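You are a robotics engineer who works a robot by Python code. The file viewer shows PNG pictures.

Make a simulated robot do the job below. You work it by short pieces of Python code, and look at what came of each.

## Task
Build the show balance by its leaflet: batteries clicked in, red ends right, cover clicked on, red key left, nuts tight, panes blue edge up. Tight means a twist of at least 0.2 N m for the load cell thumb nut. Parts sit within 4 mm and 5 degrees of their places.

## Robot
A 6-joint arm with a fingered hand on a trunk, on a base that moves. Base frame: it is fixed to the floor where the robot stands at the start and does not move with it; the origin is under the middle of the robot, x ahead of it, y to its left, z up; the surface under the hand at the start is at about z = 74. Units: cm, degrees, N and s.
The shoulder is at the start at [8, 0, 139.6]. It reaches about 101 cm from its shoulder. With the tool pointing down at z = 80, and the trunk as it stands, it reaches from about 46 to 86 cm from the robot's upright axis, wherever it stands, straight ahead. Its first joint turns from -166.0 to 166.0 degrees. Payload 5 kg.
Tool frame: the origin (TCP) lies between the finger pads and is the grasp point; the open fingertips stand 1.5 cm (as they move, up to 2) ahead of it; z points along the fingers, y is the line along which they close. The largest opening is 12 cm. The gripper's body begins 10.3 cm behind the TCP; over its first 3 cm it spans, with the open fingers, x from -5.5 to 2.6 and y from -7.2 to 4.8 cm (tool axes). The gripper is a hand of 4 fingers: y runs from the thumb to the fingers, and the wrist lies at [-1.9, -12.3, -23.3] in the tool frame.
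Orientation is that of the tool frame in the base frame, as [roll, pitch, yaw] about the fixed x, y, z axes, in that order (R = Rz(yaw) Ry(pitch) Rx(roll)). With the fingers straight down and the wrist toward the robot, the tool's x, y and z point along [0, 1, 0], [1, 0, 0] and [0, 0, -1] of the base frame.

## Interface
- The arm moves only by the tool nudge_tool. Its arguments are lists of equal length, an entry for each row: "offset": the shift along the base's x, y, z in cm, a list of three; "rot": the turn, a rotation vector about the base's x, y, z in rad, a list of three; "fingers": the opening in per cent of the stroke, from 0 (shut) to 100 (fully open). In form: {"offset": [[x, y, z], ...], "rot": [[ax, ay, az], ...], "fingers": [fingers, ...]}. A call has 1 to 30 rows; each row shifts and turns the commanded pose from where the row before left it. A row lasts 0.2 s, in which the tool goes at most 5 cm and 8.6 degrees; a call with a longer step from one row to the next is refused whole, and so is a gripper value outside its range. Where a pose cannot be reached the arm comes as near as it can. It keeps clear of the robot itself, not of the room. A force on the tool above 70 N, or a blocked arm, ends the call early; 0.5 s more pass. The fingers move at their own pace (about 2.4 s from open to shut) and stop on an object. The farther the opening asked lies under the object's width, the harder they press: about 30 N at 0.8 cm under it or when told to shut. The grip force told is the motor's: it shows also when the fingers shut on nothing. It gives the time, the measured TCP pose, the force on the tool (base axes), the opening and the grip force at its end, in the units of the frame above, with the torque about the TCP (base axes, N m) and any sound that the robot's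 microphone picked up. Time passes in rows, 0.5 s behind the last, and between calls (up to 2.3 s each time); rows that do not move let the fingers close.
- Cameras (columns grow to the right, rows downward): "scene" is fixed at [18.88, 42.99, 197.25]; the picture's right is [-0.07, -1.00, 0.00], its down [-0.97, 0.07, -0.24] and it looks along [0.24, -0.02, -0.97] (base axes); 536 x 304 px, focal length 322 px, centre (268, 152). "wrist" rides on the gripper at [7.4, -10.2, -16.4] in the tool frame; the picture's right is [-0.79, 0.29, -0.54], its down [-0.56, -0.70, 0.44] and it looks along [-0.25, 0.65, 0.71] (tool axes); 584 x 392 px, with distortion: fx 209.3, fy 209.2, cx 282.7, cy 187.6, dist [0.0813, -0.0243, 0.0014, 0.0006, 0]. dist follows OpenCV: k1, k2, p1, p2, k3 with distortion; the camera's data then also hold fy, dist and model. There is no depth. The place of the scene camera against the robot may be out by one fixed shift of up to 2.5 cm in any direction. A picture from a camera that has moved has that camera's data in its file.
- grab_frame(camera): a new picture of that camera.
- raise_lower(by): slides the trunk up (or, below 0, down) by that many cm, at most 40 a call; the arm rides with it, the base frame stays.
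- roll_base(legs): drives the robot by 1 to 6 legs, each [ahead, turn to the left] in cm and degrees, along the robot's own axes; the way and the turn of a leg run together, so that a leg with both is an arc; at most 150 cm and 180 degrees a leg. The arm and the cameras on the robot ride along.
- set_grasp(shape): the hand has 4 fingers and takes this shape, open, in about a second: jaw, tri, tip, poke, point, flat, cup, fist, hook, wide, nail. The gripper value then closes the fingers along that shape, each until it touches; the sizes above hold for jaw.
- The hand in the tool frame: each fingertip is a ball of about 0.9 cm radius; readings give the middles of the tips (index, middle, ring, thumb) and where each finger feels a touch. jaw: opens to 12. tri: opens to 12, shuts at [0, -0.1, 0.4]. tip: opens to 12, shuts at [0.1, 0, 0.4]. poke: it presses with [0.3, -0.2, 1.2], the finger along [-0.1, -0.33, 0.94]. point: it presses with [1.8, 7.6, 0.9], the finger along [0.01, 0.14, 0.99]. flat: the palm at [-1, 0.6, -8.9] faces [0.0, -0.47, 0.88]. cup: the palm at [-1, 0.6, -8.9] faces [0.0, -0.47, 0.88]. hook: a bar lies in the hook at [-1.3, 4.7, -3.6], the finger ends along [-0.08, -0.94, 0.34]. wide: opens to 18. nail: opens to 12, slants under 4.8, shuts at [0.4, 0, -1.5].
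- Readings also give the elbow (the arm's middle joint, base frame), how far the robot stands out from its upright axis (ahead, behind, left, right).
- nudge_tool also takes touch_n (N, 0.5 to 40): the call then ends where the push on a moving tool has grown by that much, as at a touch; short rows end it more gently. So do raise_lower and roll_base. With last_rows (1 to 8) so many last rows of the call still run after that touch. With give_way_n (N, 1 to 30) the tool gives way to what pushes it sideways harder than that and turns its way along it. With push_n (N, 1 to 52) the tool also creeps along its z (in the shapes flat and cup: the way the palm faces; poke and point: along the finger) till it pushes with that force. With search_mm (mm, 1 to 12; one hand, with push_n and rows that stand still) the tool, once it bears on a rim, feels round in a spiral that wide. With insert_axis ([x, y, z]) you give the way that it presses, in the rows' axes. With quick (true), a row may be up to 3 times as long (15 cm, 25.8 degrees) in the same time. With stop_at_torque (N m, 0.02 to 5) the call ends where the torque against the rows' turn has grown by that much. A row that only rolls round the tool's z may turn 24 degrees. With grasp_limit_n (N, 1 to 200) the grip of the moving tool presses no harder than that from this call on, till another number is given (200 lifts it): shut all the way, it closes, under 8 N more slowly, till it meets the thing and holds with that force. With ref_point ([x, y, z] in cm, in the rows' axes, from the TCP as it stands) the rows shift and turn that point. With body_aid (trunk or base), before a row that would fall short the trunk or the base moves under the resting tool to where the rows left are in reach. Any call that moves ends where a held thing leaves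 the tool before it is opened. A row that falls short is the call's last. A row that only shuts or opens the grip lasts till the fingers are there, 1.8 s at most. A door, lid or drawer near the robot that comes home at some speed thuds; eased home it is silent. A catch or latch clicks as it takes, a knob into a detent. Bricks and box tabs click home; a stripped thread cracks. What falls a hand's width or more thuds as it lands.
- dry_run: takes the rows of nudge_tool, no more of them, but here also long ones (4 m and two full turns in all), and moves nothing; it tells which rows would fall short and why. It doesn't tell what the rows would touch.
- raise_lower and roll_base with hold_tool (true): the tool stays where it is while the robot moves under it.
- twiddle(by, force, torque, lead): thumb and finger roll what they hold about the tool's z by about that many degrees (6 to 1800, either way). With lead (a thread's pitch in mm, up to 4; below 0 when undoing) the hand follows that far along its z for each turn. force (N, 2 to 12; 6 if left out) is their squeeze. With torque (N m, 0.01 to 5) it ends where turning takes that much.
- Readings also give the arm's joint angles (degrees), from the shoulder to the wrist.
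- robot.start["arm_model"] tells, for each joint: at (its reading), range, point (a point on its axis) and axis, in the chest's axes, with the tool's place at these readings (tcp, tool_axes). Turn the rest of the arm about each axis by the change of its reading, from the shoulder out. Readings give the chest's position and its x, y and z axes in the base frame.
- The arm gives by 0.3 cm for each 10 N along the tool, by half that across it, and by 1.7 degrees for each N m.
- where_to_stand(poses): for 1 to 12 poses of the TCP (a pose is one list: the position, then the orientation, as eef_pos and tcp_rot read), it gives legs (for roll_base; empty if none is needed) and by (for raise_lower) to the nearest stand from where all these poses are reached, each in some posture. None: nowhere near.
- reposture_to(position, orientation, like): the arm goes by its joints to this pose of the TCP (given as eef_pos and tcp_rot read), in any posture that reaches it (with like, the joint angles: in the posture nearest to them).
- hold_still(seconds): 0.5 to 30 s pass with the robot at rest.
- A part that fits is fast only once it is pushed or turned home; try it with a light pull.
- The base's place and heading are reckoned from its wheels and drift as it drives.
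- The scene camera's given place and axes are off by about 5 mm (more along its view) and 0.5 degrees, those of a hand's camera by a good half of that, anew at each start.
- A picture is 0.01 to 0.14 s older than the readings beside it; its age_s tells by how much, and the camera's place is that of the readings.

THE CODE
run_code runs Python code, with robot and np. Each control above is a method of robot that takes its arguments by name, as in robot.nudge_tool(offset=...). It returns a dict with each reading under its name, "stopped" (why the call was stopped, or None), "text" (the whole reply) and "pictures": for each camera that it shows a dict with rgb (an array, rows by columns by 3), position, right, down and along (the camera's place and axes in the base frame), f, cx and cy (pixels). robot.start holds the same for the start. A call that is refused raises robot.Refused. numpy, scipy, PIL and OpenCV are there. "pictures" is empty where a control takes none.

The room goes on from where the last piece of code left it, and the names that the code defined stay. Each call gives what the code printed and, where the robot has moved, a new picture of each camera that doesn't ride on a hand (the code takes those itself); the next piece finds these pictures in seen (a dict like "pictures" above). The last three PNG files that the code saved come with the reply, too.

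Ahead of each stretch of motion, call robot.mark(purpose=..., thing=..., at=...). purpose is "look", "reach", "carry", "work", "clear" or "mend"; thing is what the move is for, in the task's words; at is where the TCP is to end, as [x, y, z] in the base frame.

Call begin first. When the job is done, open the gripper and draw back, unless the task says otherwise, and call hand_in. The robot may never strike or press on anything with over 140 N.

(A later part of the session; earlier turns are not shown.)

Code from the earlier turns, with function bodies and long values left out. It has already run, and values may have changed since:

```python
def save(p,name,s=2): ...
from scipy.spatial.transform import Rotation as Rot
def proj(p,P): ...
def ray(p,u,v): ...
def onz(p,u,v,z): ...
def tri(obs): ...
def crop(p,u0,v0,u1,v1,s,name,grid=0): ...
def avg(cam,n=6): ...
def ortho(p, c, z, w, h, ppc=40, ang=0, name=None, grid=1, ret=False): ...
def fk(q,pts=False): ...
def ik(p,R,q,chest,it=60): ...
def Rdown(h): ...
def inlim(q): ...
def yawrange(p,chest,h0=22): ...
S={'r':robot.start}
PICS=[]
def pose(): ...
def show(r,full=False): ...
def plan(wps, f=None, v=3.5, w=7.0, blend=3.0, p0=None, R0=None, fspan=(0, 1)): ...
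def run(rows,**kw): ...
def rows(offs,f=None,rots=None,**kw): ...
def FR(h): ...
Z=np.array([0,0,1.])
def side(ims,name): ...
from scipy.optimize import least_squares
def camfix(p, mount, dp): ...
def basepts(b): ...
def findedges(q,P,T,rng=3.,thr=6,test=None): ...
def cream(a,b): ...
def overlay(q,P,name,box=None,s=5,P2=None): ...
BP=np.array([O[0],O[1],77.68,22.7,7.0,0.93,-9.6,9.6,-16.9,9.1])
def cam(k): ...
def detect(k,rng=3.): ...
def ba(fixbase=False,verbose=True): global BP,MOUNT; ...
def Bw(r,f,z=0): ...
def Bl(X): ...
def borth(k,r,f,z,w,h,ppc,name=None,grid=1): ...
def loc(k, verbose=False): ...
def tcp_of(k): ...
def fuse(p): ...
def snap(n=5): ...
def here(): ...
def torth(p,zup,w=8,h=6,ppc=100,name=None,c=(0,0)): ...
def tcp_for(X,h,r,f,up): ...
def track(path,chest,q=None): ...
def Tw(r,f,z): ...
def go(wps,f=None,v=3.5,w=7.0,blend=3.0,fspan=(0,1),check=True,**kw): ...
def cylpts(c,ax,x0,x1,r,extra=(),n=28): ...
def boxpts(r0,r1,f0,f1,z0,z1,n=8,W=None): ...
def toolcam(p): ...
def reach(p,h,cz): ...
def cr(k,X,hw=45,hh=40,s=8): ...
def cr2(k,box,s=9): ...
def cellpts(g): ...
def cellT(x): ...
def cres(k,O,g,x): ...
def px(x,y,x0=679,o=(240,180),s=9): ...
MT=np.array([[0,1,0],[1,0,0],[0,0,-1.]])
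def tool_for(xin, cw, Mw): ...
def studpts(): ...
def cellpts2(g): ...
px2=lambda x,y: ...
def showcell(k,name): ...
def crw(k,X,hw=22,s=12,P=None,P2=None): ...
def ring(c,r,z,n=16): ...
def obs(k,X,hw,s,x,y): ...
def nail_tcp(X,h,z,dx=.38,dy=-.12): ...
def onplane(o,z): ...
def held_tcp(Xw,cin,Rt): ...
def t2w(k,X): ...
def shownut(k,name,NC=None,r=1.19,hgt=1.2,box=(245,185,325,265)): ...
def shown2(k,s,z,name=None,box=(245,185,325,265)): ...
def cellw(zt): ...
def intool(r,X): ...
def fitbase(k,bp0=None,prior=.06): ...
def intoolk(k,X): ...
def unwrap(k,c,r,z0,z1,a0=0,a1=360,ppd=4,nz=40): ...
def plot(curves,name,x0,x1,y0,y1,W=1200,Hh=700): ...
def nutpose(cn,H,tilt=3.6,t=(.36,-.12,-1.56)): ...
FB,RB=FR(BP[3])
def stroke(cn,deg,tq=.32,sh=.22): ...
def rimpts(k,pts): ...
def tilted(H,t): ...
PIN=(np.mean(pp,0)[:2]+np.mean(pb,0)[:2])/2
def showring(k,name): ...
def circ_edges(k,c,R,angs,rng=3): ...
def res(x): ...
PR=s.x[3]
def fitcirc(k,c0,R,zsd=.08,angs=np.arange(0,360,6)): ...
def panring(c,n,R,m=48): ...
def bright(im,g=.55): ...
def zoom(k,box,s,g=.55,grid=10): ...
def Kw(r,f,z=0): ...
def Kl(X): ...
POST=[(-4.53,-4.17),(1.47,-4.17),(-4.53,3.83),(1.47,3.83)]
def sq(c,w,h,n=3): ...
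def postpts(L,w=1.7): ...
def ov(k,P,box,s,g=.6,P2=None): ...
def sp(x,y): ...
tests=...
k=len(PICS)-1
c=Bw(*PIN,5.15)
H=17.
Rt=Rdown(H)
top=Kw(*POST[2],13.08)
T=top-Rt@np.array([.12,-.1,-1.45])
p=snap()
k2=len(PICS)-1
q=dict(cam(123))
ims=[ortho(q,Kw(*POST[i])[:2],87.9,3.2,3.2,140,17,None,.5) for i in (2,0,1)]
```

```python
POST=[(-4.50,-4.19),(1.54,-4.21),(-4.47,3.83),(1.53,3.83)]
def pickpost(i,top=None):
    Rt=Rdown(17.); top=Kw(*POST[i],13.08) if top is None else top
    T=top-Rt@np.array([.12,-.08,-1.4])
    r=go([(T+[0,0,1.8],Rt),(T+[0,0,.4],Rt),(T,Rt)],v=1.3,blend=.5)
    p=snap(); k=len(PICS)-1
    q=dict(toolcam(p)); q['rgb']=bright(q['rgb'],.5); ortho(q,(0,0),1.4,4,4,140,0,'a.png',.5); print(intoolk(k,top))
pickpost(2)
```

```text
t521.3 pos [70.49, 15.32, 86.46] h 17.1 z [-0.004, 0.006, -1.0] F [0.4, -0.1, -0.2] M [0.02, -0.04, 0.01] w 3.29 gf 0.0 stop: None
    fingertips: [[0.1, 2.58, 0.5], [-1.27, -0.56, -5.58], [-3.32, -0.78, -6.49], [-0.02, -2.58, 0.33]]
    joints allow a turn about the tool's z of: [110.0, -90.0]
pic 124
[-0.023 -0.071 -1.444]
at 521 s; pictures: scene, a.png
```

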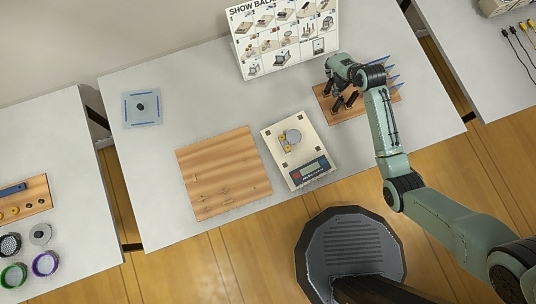

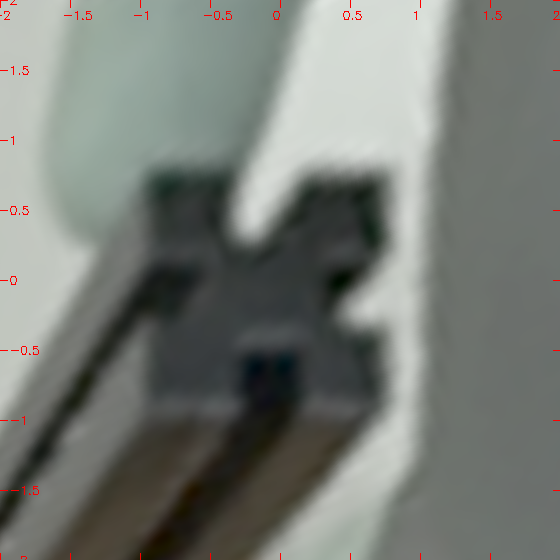

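```python
def grablift(thing,at,lift=(.4,.8,1.0,1.0,.9,.6),N=8,wmin=1.):
    r=rows([[0,0,0]]*2,f=0,grasp_limit_n=N)
    if r['grip_width']<wmin: raise RuntimeError('nothing held')
    robot.mark(purpose='carry',thing=thing,at=list(map(float,at)))
    r=rows([[0,0,z] for z in lift]); return snap()
p=grablift('post',Bw(-7,7,9.5))
def postmodel(x,w=1.8,L=13.05):
    # x: top centre (3) in toolcam frame, yaw, tilts (deg)
    M=Rot.from_euler('zxy',x[3:6],degrees=True).as_matrix(); return np.array(x[:3]),M
def postoutline(x,w=1.8,L=13.05,zs=(0,-4,-8,-13.05)):
    c,M=postmodel(x); return np.array([c+M@np.array([a*w/2,b*w/2,z]) for z in zs for a in (-1,1) for b in (-1,1)])
XP=np.array([-.08,.1,1.42,0,0,0])
side([ov(toolcam(p),postoutline(XP),(210,200,320,290),11,.6)],'a.png')
```

```text
t523.2 pos [70.48, 15.32, 86.45] h 17.1 z [-0.004, 0.006, -1.0] F [0.9, 0.1, 0.2] M [-0.02, -0.01, -0.02] w 1.59 gf 7.7 stop: None
    mean force: [0.01, 0.32, 0.17]
    fingertips: [[0.34, 1.29, 0.37], [-1.02, -0.36, -6.44], [-3.32, -0.68, -7.41], [-0.01, -1.5, 0.3]]
    touch: [[0.19, 0.61, 0.36], -, -, [0.12, -0.75, 0.07]]
    joints allow a turn about the tool's z of: [110.0, -90.0]
t524.8 pos [70.26, 15.46, 91.15] h 17.1 z [-0.002, 0.007, -1.0] F [-0.1, -0.1, -0.4] M [0.0, -0.01, -0.01] w 1.63 gf 7.7 stop: None
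    fingertips: [[0.15, 1.31, 0.47], [-1.08, -0.22, -6.99], [-3.43, -0.6, -7.87], [-0.01, -1.5, 0.3]]
    touch: [[0.15, 0.68, 0.41], -, -, [0.1, -0.7, 0.14]]
    joints allow a turn about the tool's z of: [120.0, -100.0]
pic 125
at 525 s; pictures: scene, a.png
```

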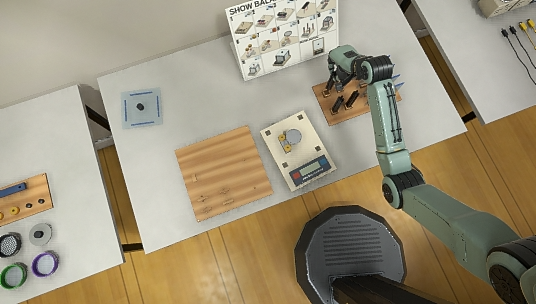

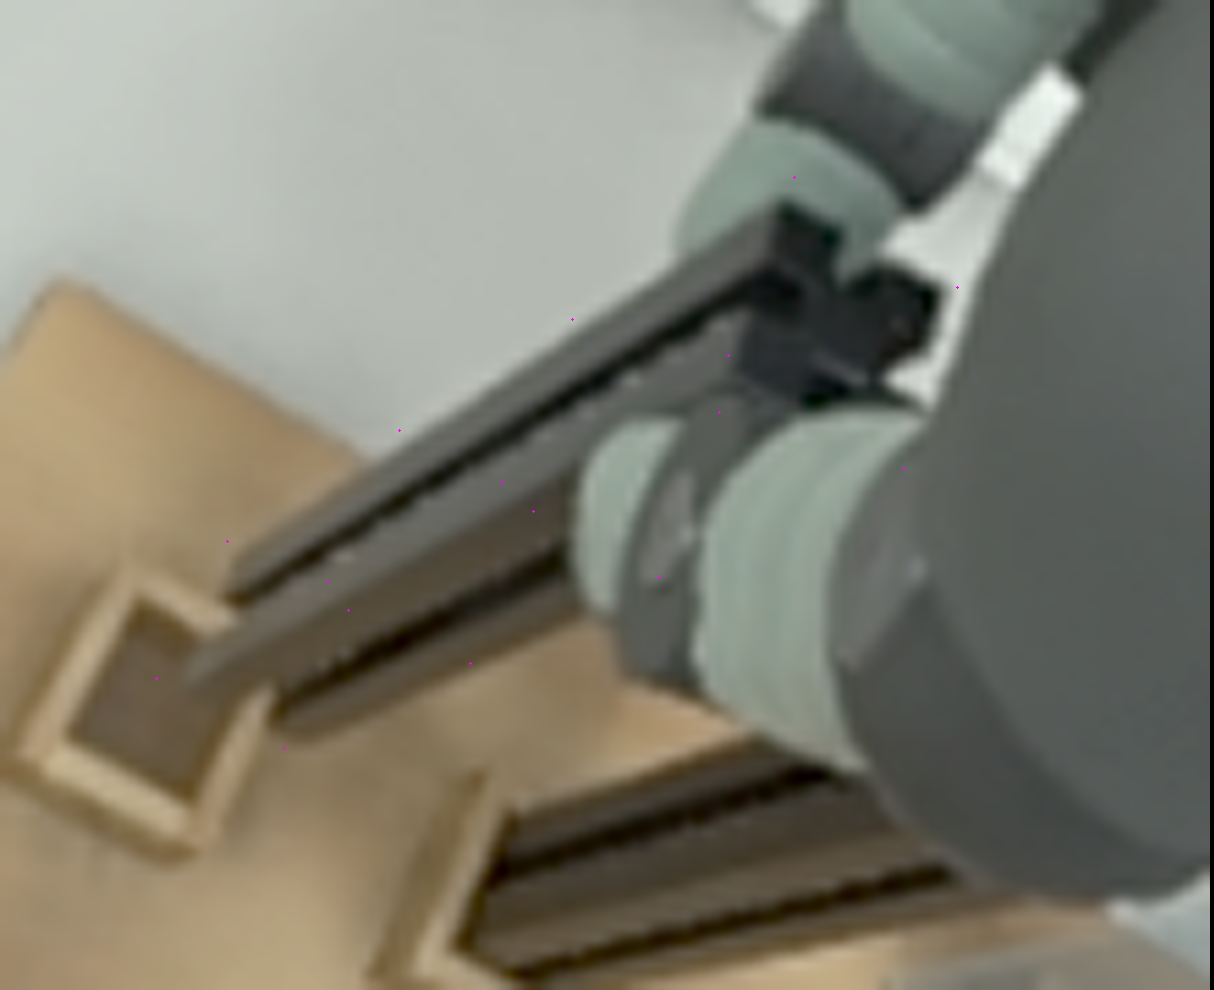

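```python
def fitpost_pts(tc,pts,x0,w=1.74,L=13.0):
    def res(x):
        c,M=postmodel(x); r=[(proj(tc,c+M@np.array([a*w/2,b*w/2,z]))-np.array(uv))/.6 for (a,b,z),uv in pts]
        return np.r_[np.concatenate(r),(x[2]-x0[2])/.1,x[3]/1.5]
    s=least_squares(res,x0); print(s.x.round(3),s.fun.round(1)); return s.x
f=lambda x,y:(210+x/11-.5,200+y/11-.5)
XP=fitpost_pts(toolcam(PICS[125]),[((1,1,0),f(785,200)),((1,-1,0),f(945,295)),((-1,1,0),f(735,365)),((1,1,-12.75),f(236,565)),((-1,1,-12.75),f(183,678)),((-1,-1,-12.75),f(300,742))],XP)
def post_tool(XP,Xb,h,L=13.0):
    # tool pose that holds the post upright with its foot at Xb, turned to heading h
    c,M=postmodel(XP); cb=MT@(c+M@np.array([0,0,-L])); Mi=MT@M
    F,R=FR(h); Mw=np.c_[F,-R,Z]; Rt=Mw@Mi.T; return np.array(Xb)-Rt@cb,Rt
T,Rt=post_tool(XP,Bw(-7,7,.5),BP[3]); print(T,Rt.round(3))
p0,R0=here(); zc=T[2]+1.6
w1=np.r_[Bw(9,9)[:2],zc]
r=go([(w1,None),(T+[0,0,1.6],Rt),(T,Rt)],v=3,w=4,blend=2.)
p=snap(); k=len(PICS)-1; loc(k); fitbase(k)
HOLE=1.87
def holepts(r,f): return sq(Bw(r,f),HOLE,BP[3],4)
def showpost(k,XP,r,f,s=14):
    c,M=postmodel(XP); P=t2w(k,postoutline(XP,1.74,zs=(0,-4,-8,-10,-12,-13)))
    u=proj(cam(k),Bw(r,f)); print('foot',Bl(t2w(k,c+M@np.array([0,0,-13.]))).round(3))
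    return ov(k,P,(int(u[0])-18,int(u[1])-50,int(u[0])+78,int(u[1])+20),s,.8,holepts(r,f))
side([showpost(k,XP,-7,7)],'a.png')
```

```text
[-0.154  0.07   1.355  1.223 -0.541 -0.11 ] [ 0.6 -1.   0.6  0.1 -1.   0.6  0.8 -2.3 -1.1  1.1  0.3  1.2 -0.6  0.8]
[54.671 39.989 90.108] [[-0.371  0.929 -0.005]
 [ 0.929  0.371  0.008]
 [ 0.009 -0.002 -1.   ]]
t527.9 pos [54.45, 40.0, 89.94] h 21.7 z [0.0, 0.009, -1.0] F [0.1, 0.6, -0.4] M [-0.03, -0.01, -0.01] w 1.63 gf 8.1 stop: None
    fingertips: [[0.15, 1.31, 0.47], [-1.08, -0.22, -6.99], [-3.43, -0.6, -7.87], [-0.01, -1.5, 0.3]]
    touch: [[0.18, 0.54, 0.38], -, -, [0.1, -0.67, 0.12]]
    joints allow a turn about the tool's z of: [120.0, -130.0]
pic 126
loc 126 [ 0.113 -0.053  0.023 -0.01  -0.025  0.039] 37 rms 0.44
126 [-0.132  0.061 -0.058 -0.     0.     0.013 -0.005 -0.004  0.   ] 0.35
foot [-6.944  7.023  0.396]
at 528 s; pictures: scene, a.png
```

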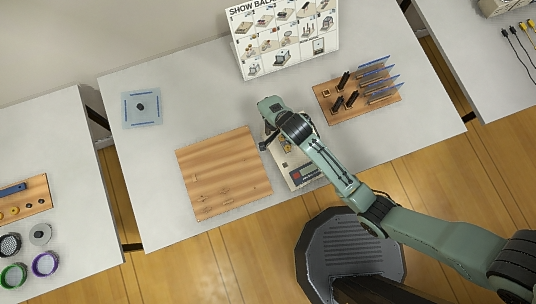

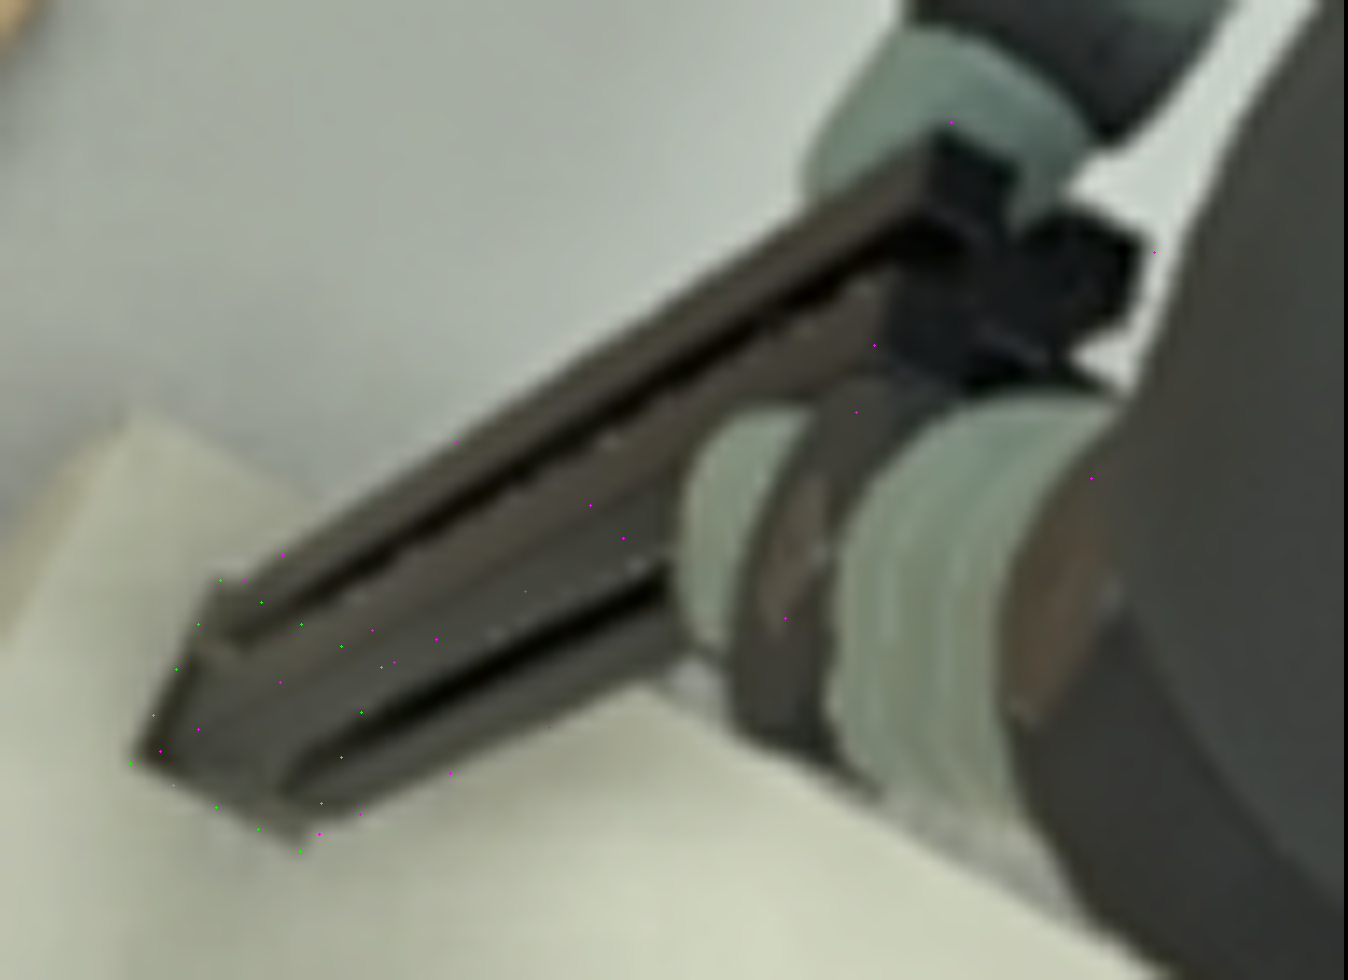

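```python
def toportho(k,up=1.36):
    q=dict(toolcam(PICS[k])); q['rgb']=bright(q['rgb'],.45); return ortho(q,(0,0),up,3.2,3.2,200,0,None,.5)
side([toportho(125),toportho(126)],'a.png')
q=dict(cam(126)); q['rgb']=bright(q['rgb'],.6); borth(q,-7,7,0,4,4,160,'b.png',.5);
```

```text
at 528 s; pictures: a.png, b.png
```

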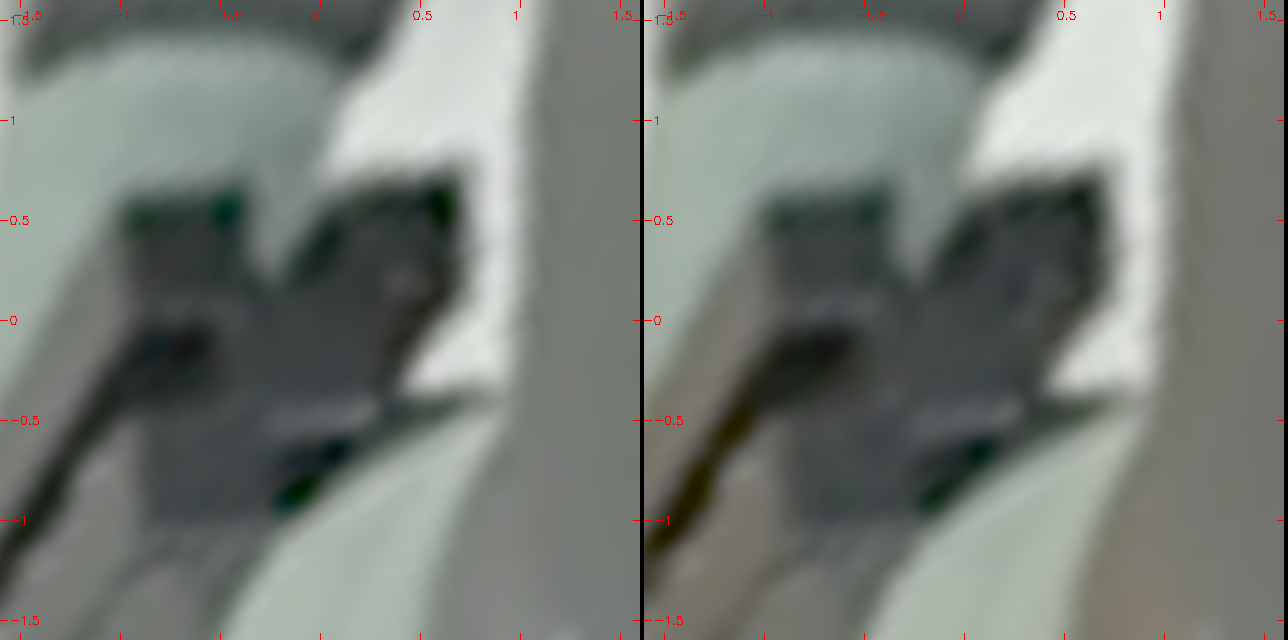

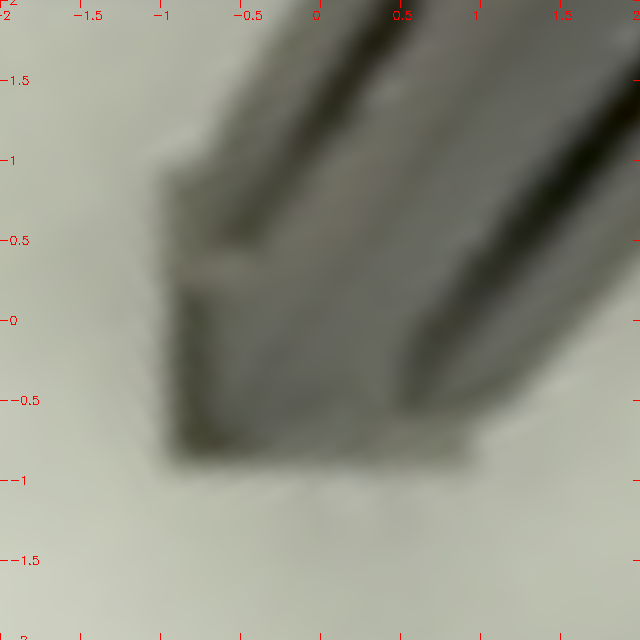

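```python
XP[3]=4.3; XP[0]=-.17; XP[1]=.08; XP[4:6]=np.array(XP[4:6])
def lowerpost(d,dyaw,ref,depth=2.6):
    p0,R0=here()
    offs=[d*.5-[0,0,.04],d*.5-[0,0,.04],[0,0,-.08]]+[[0,0,-.12]]*5+[[0,0,-.25]]*int((depth-.8)/.25)+[[0,0,-.12]]*3
    rots=[[0,0,np.radians(dyaw/2)]]*2+[[0,0,0]]*(len(offs)-2)
    r=rows(offs,rots=rots,ref_point=(ref-p0).tolist(),touch_n=3)
    p=snap(); k=len(PICS)-1; loc(k); return k
k=lowerpost(-.03*RB,-3,Bw(-6.95,7.02,.4))
side([showpost(k,XP,-7,7)],'a.png')
```

```text
t530.1 pos [54.66, 40.05, 89.47] h 18.8 z [-0.0, 0.006, -1.0] F [-0.4, 0.0, -0.4] M [0.0, 0.02, 0.0] w 1.63 gf 8.4 stop: stopped in row 9: the force on the tool changed by as much as was asked; the commanded pose now lies on the row's line, as far along as the tool got
    fingertips: [[0.15, 1.31, 0.47], [-1.08, -0.22, -6.99], [-3.38, -0.53, -7.87], [0.07, -1.4, 0.18]]
    touch: [[0.25, 0.67, 0.36], -, -, [0.11, -0.68, 0.07]]
    joints allow a turn about the tool's z of: [110.0, -140.0]
    stopped in row 9: the force on the tool changed by as much as was asked; the commanded pose now lies on the row's line, as far along as the tool got
pic 127
loc 127 [ 0.021  0.025  0.011  0.006 -0.007 -0.011] 31 rms 0.45
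foot [-6.972  7.078 -0.072]
at 530 s; pictures: scene, a.png
```

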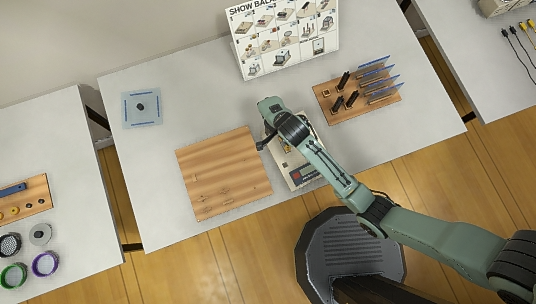

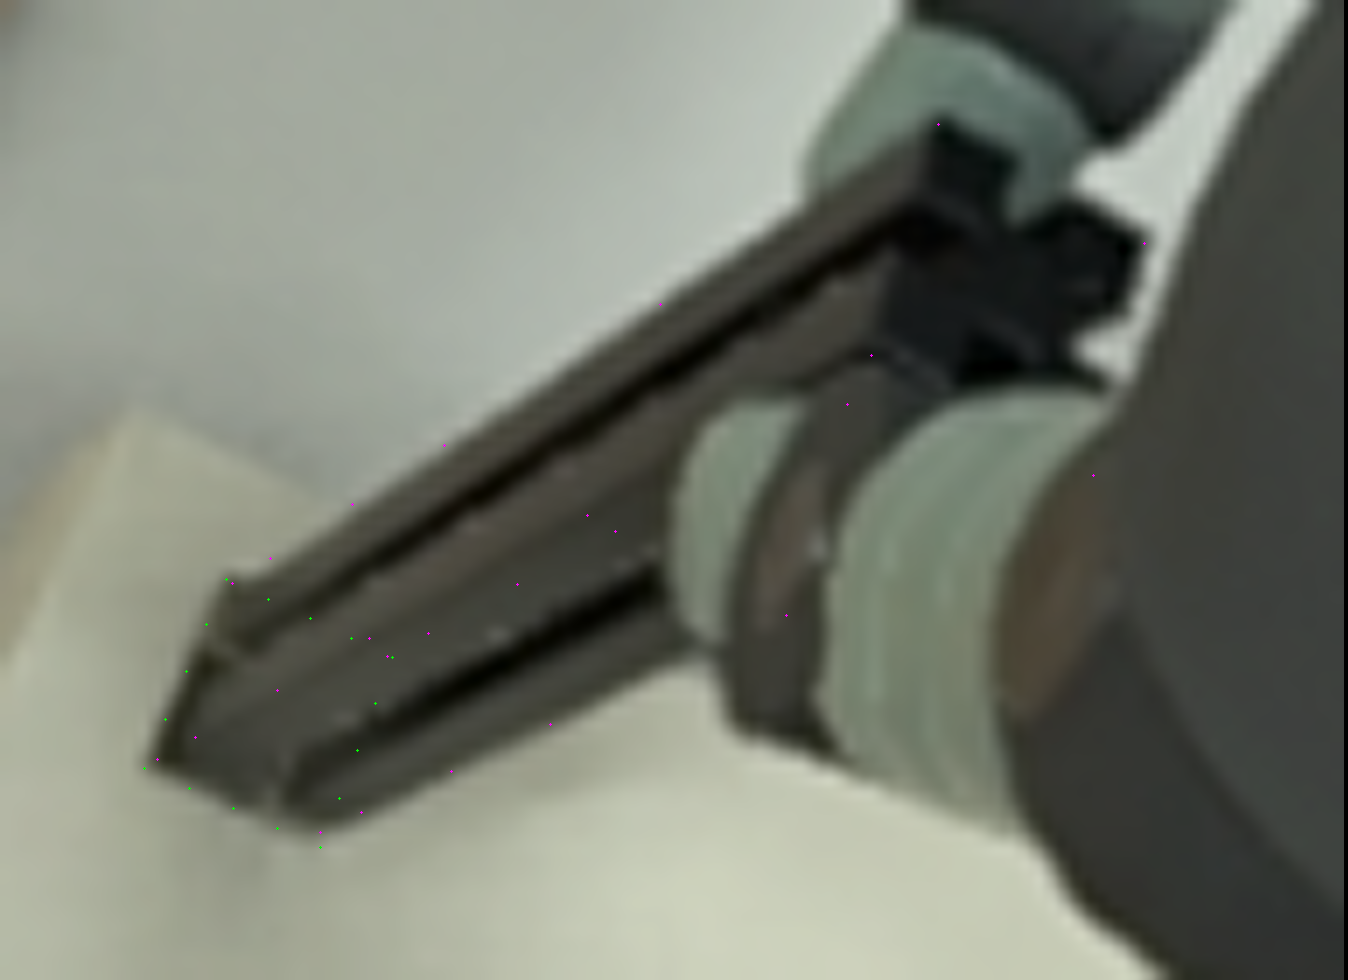

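```python
def footortho(k,r,f,z=0):
    q=dict(cam(k)); q['rgb']=bright(q['rgb'],.55); im=borth(q,r,f,z,4,4,160,None,.5)
    a=int(320-HOLE/2*160);b=int(320+HOLE/2*160)
    for x in (a,b):
        for y in range(a,b,12): im[y:y+2,x:x+2]=(0,255,0); im[x:x+2,y:y+2]=(0,255,0)
    return im
side([footortho(126,-7,7),footortho(127,-7,7)],'a.png'); side([toportho(126),toportho(127)],'b.png')
```

```text
at 530 s; pictures: a.png, b.png
```

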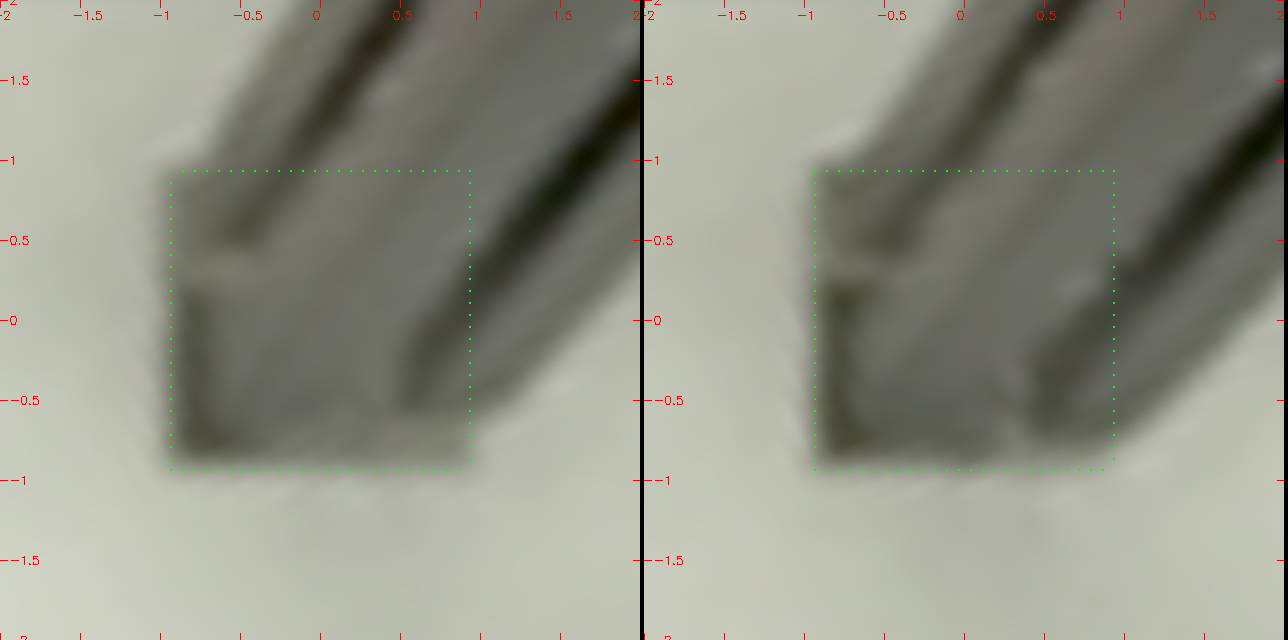

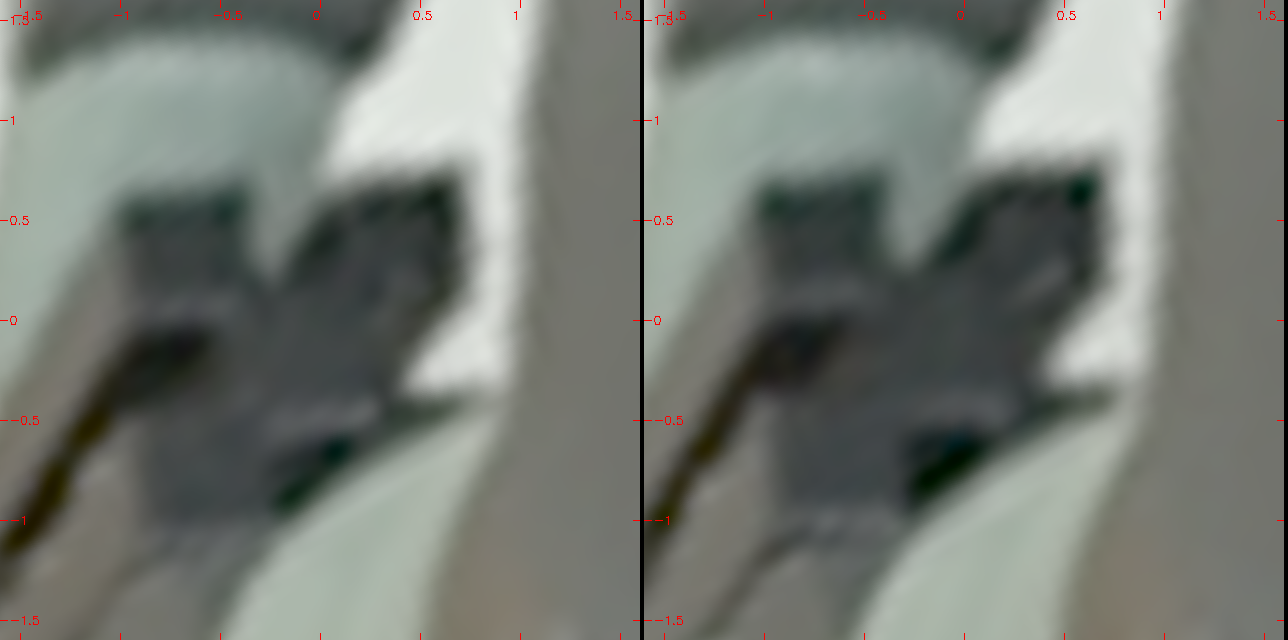

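```python
d=-.14*RB-.07*FB
offs=[d*.6+[0,0,.08],d*.4,[0,0,-.08]]+[[0,0,-.12]]*3+[[0,0,-.25]]*5+[[0,0,-.12]]*8
r=rows(offs,touch_n=3.5)
p=snap(); k=len(PICS)-1; loc(k)
side([showpost(k,XP,-7,7,9),footortho(k,-7,7)],'a.png')
```

```text
t531.8 pos [54.55, 39.98, 89.57] h 18.8 z [-0.0, 0.006, -1.0] F [0.6, 0.5, 1.2] M [0.01, 0.0, -0.02] w 1.64 gf 8.1 stop: stopped in row 6: the force on the tool changed by as much as was asked; the commanded pose now lies on the row's line, as far along as the tool got
    fingertips: [[0.15, 1.31, 0.47], [-1.08, -0.22, -6.99], [-3.38, -0.53, -7.87], [0.07, -1.4, 0.18]]
    touch: [[0.23, 0.72, 0.39], -, -, [0.08, -0.74, 0.13]]
    joints allow a turn about the tool's z of: [110.0, -140.0]
    stopped in row 6: the force on the tool changed by as much as was asked; the commanded pose now lies on the row's line, as far along as the tool got
pic 128
loc 128 [ 0.024  0.114 -0.011  0.039 -0.004 -0.036] 32 rms 0.58
foot [-7.082  7.014 -0.069]
at 532 s; pictures: scene, a.png
```

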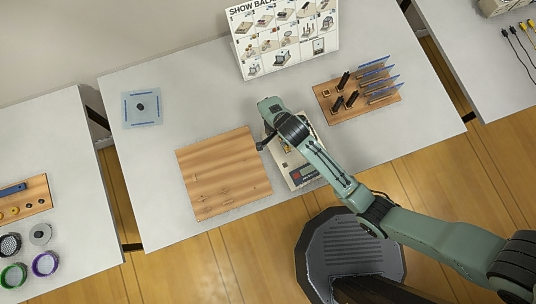

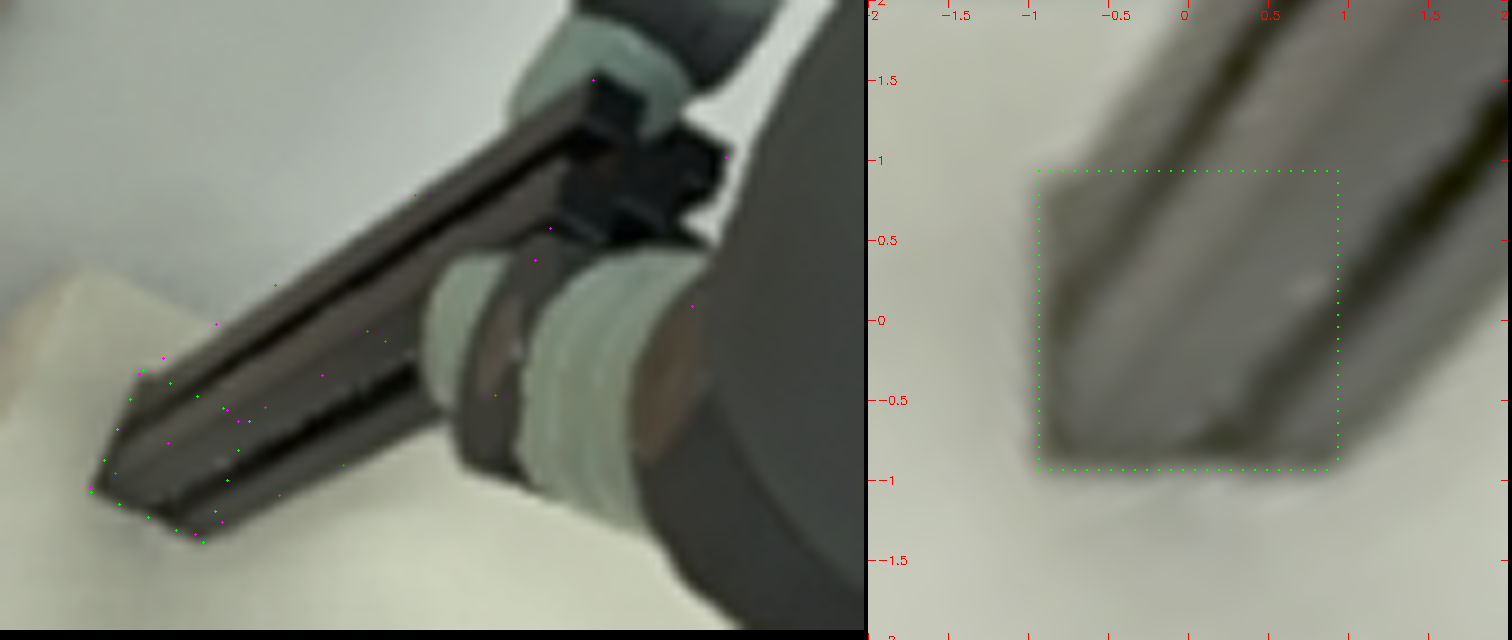

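```python
d=-.02*RB+.14*FB
offs=[d*.6+[0,0,.08],d*.4,[0,0,-.08]]+[[0,0,-.12]]*3+[[0,0,-.25]]*5+[[0,0,-.12]]*8
r=rows(offs,touch_n=3.5)
p=snap(); k=len(PICS)-1; loc(k)
side([showpost(k,XP,-7,7,9),footortho(k,-7,7)],'a.png')
```

```text
t533.6 pos [54.7, 40.13, 89.46] h 18.8 z [-0.0, 0.006, -1.0] F [0.3, 0.0, 0.7] M [0.0, 0.01, 0.01] w 1.68 gf 8.1 stop: stopped in row 6: the force on the tool changed by as much as was asked; the commanded pose now lies on the row's line, as far along as the tool got
    fingertips: [[0.15, 1.31, 0.47], [-1.15, -0.3, -6.98], [-3.38, -0.53, -7.87], [-0.04, -1.4, 0.18]]
    touch: [[0.15, 0.72, 0.41], -, -, [0.05, -0.65, 0.13]]
    joints allow a turn about the tool's z of: [110.0, -130.0]
    stopped in row 6: the force on the tool changed by as much as was asked; the commanded pose now lies on the row's line, as far along as the tool got
pic 129
loc 129 [ 0.074  0.059  0.044  0.01  -0.014 -0.018] 33 rms 0.55
foot [-7.049  7.165 -0.074]
at 534 s; pictures: scene, a.png
```

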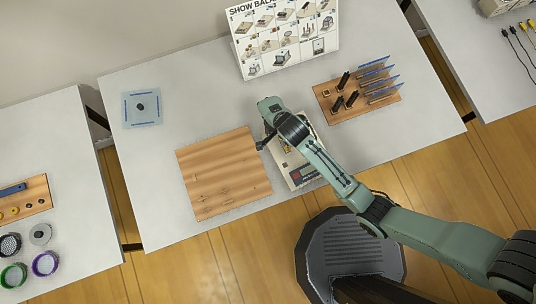

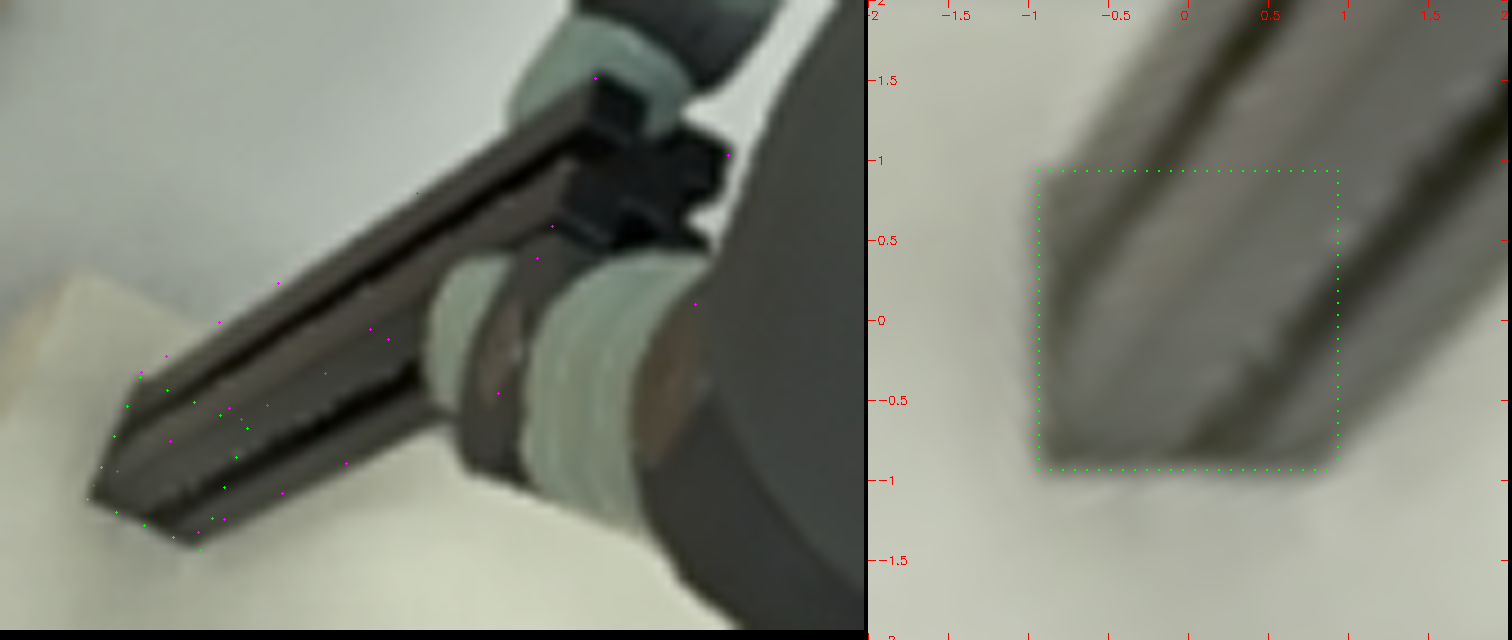

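```python
robot.mark(purpose='mend',thing='post',at=(here()[0]-[0,0,2]).tolist())
r=rows([[0,0,.16]]*2)
p=snap(9); k=len(PICS)-1; loc(k)
def footz(k): c,M=postmodel(XP); return Bl(t2w(k,c+M@np.array([0,0,-12.95])))[2]
print(footz(k))
side([showpost(k,XP,-7,7,9),footortho(k,-7,7,footz(k))],'a.png')
```

```text
t534.4 pos [54.71, 40.1, 89.75] h 18.8 z [-0.002, 0.005, -1.0] F [0.4, 0.4, -1.3] M [0.01, 0.0, -0.03] w 1.69 gf 7.6 stop: None
    fingertips: [[0.15, 1.31, 0.47], [-1.15, -0.3, -6.98], [-3.38, -0.53, -7.87], [-0.04, -1.4, 0.18]]
    touch: [[0.21, 0.67, 0.46], -, -, [0.18, -0.68, 0.09]]
    joints allow a turn about the tool's z of: [110.0, -140.0]
pic 130
loc 130 [-0.042 -0.025 -0.001 -0.006  0.01  -0.013] 31 rms 0.35
0.20652855179004348
foot [-7.036  7.085  0.157]
at 534 s; pictures: scene, a.png
```

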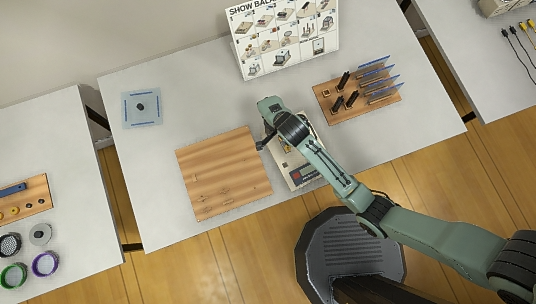

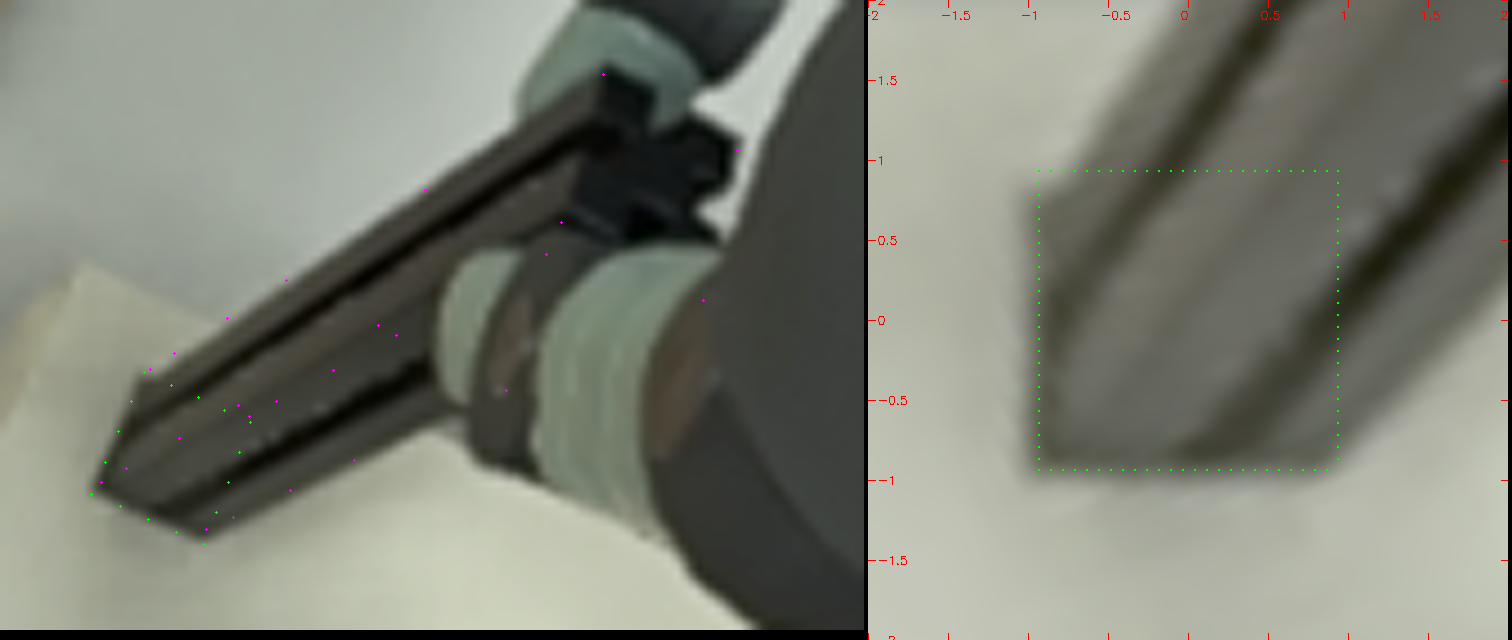

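```python
d=-.03*RB+.14*FB
r=rows([d*.5,d*.5])
p=snap(9); k=len(PICS)-1; loc(k); print(footz(k))
side([showpost(k,XP,-7,7,9),footortho(k,-7,7,footz(k))],'a.png')
```

```text
t534.9 pos [54.72, 40.13, 89.76] h 18.8 z [-0.002, 0.005, -1.0] F [0.4, 0.6, -1.5] M [0.0, 0.04, 0.01] w 1.69 gf 8.6 stop: None
    fingertips: [[0.15, 1.31, 0.47], [-1.15, -0.3, -6.98], [-3.38, -0.53, -7.87], [-0.04, -1.4, 0.18]]
    touch: [[0.12, 0.76, 0.32], -, -, [0.02, -0.67, 0.15]]
    joints allow a turn about the tool's z of: [110.0, -130.0]
pic 131
loc 131 [-0.048 -0.039  0.024 -0.021  0.007 -0.003] 31 rms 0.34
0.23726829912844494
foot [-7.046  7.095  0.187]
at 535 s; pictures: scene, a.png
```

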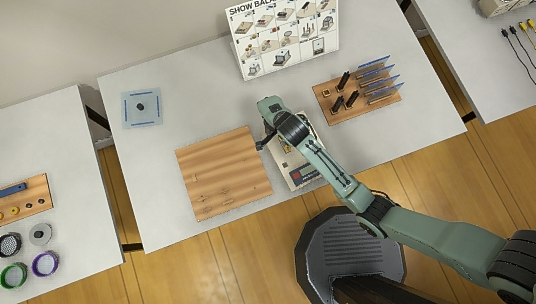

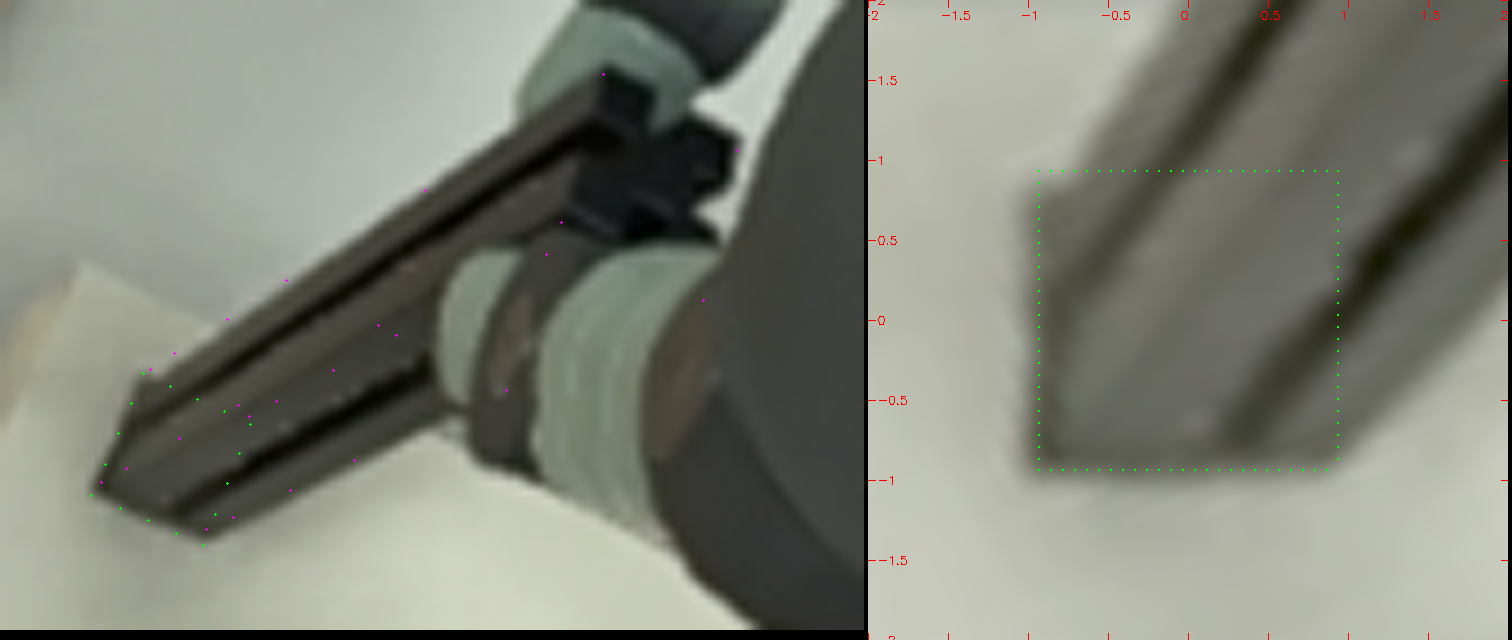

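```python
d=.01*RB-.09*FB
offs=[d+[0,0,-.08]]+[[0,0,-.12]]*4+[[0,0,-.25]]*5+[[0,0,-.12]]*8
r=rows(offs,touch_n=3.5)
p=snap(); k=len(PICS)-1; loc(k); print(footz(k))
side([showpost(k,XP,-7,7,9),footortho(k,-7,7)],'a.png')
```

```text
t539.2 pos [54.68, 40.08, 87.4] h 18.8 z [-0.0, 0.006, -1.0] F [-0.5, 0.7, 1.1] M [-0.01, 0.0, 0.0] w 1.69 gf 7.8 stop: stopped in row 18: the force on the tool changed by as much as was asked; the commanded pose now lies on the row's line, as far along as the tool got
    fingertips: [[0.15, 1.31, 0.47], [-1.15, -0.3, -6.98], [-3.38, -0.53, -7.87], [-0.04, -1.4, 0.18]]
    touch: [[0.31, 0.73, 0.41], -, -, [0.12, -0.68, 0.03]]
    joints allow a turn about the tool's z of: [100.0, -130.0]
    stopped in row 18: the force on the tool changed by as much as was asked; the commanded pose now lies on the row's line, as far along as the tool got
pic 132
loc 132 [ 0.023  0.011 -0.001  0.006 -0.015 -0.024] 29 rms 0.39
-2.224177469785886
foot [-7.084  7.114 -2.274]
at 539 s; pictures: scene, a.png
```

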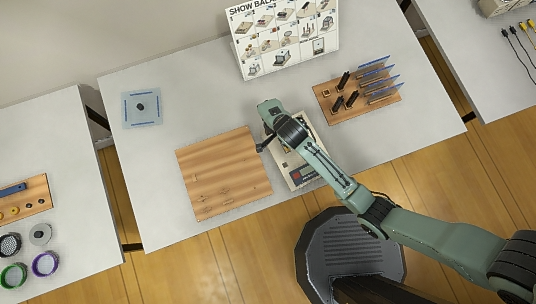

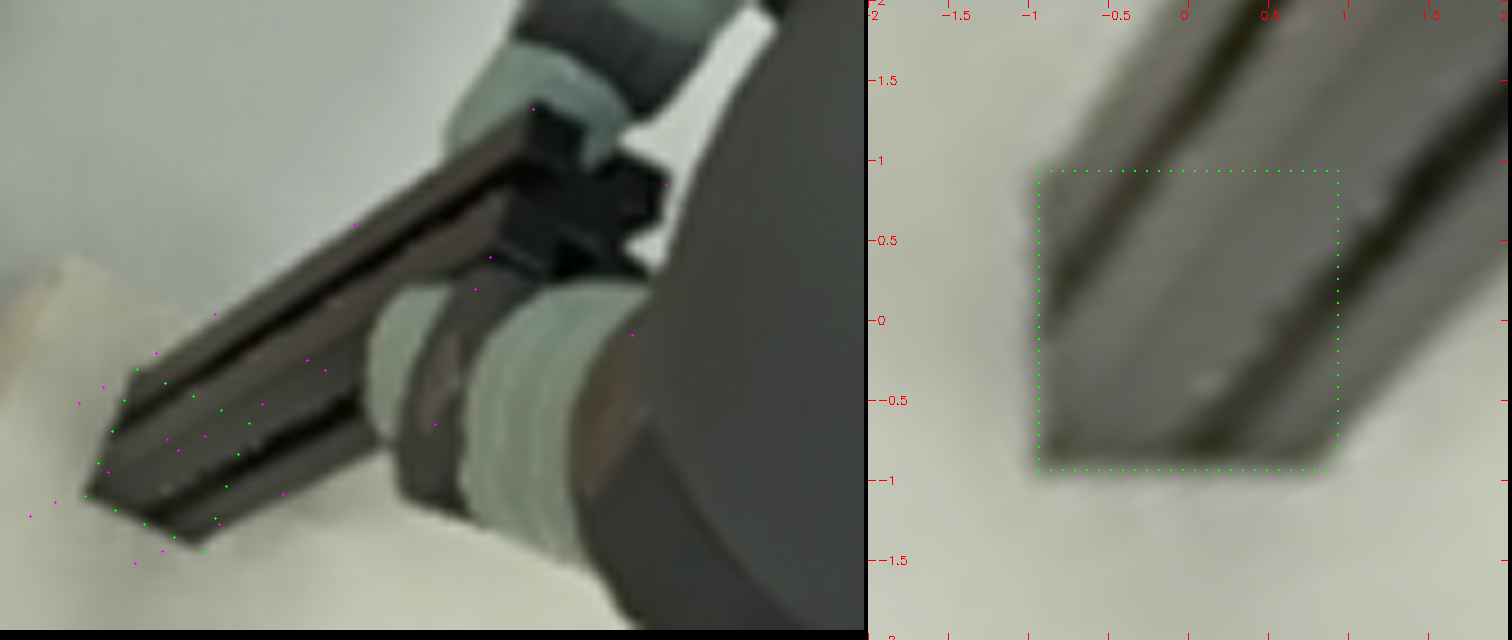

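```python
robot.mark(purpose='work',thing='post',at=(here()[0]-[0,0,.1]).tolist())
z0=S['r']['eef_pos'][2]
r=rows([[0,0,-.1]]*5,touch_n=6)
print('went',z0-r['eef_pos'][2])
p=snap(3); k=len(PICS)-1; loc(k); print(footz(k))
```

```text
t541.0 pos [54.68, 40.19, 87.17] h 18.8 z [-0.0, 0.006, -1.0] F [-0.1, 0.5, 1.2] M [0.02, -0.02, 0.0] w 1.69 gf 8.5 stop: stopped in row 5: the force on the tool changed by as much as was asked; the commanded pose now lies on the row's line, as far along as the tool got
    fingertips: [[0.15, 1.31, 0.47], [-1.15, -0.3, -6.98], [-3.38, -0.53, -7.87], [-0.04, -1.4, 0.18]]
    touch: [[0.2, 0.71, 0.45], -, -, [0.14, -0.71, -0.07]]
    joints allow a turn about the tool's z of: [100.0, -130.0]
    stopped in row 5: the force on the tool changed by as much as was asked; the commanded pose now lies on the row's line, as far along as the tool got
went 0.23000000000000398
pic 133
loc 133 [ 0.016 -0.027  0.048 -0.019 -0.012 -0.012] 28 rms 0.34
-2.29545092348134
at 541 s; pictures: scene
```

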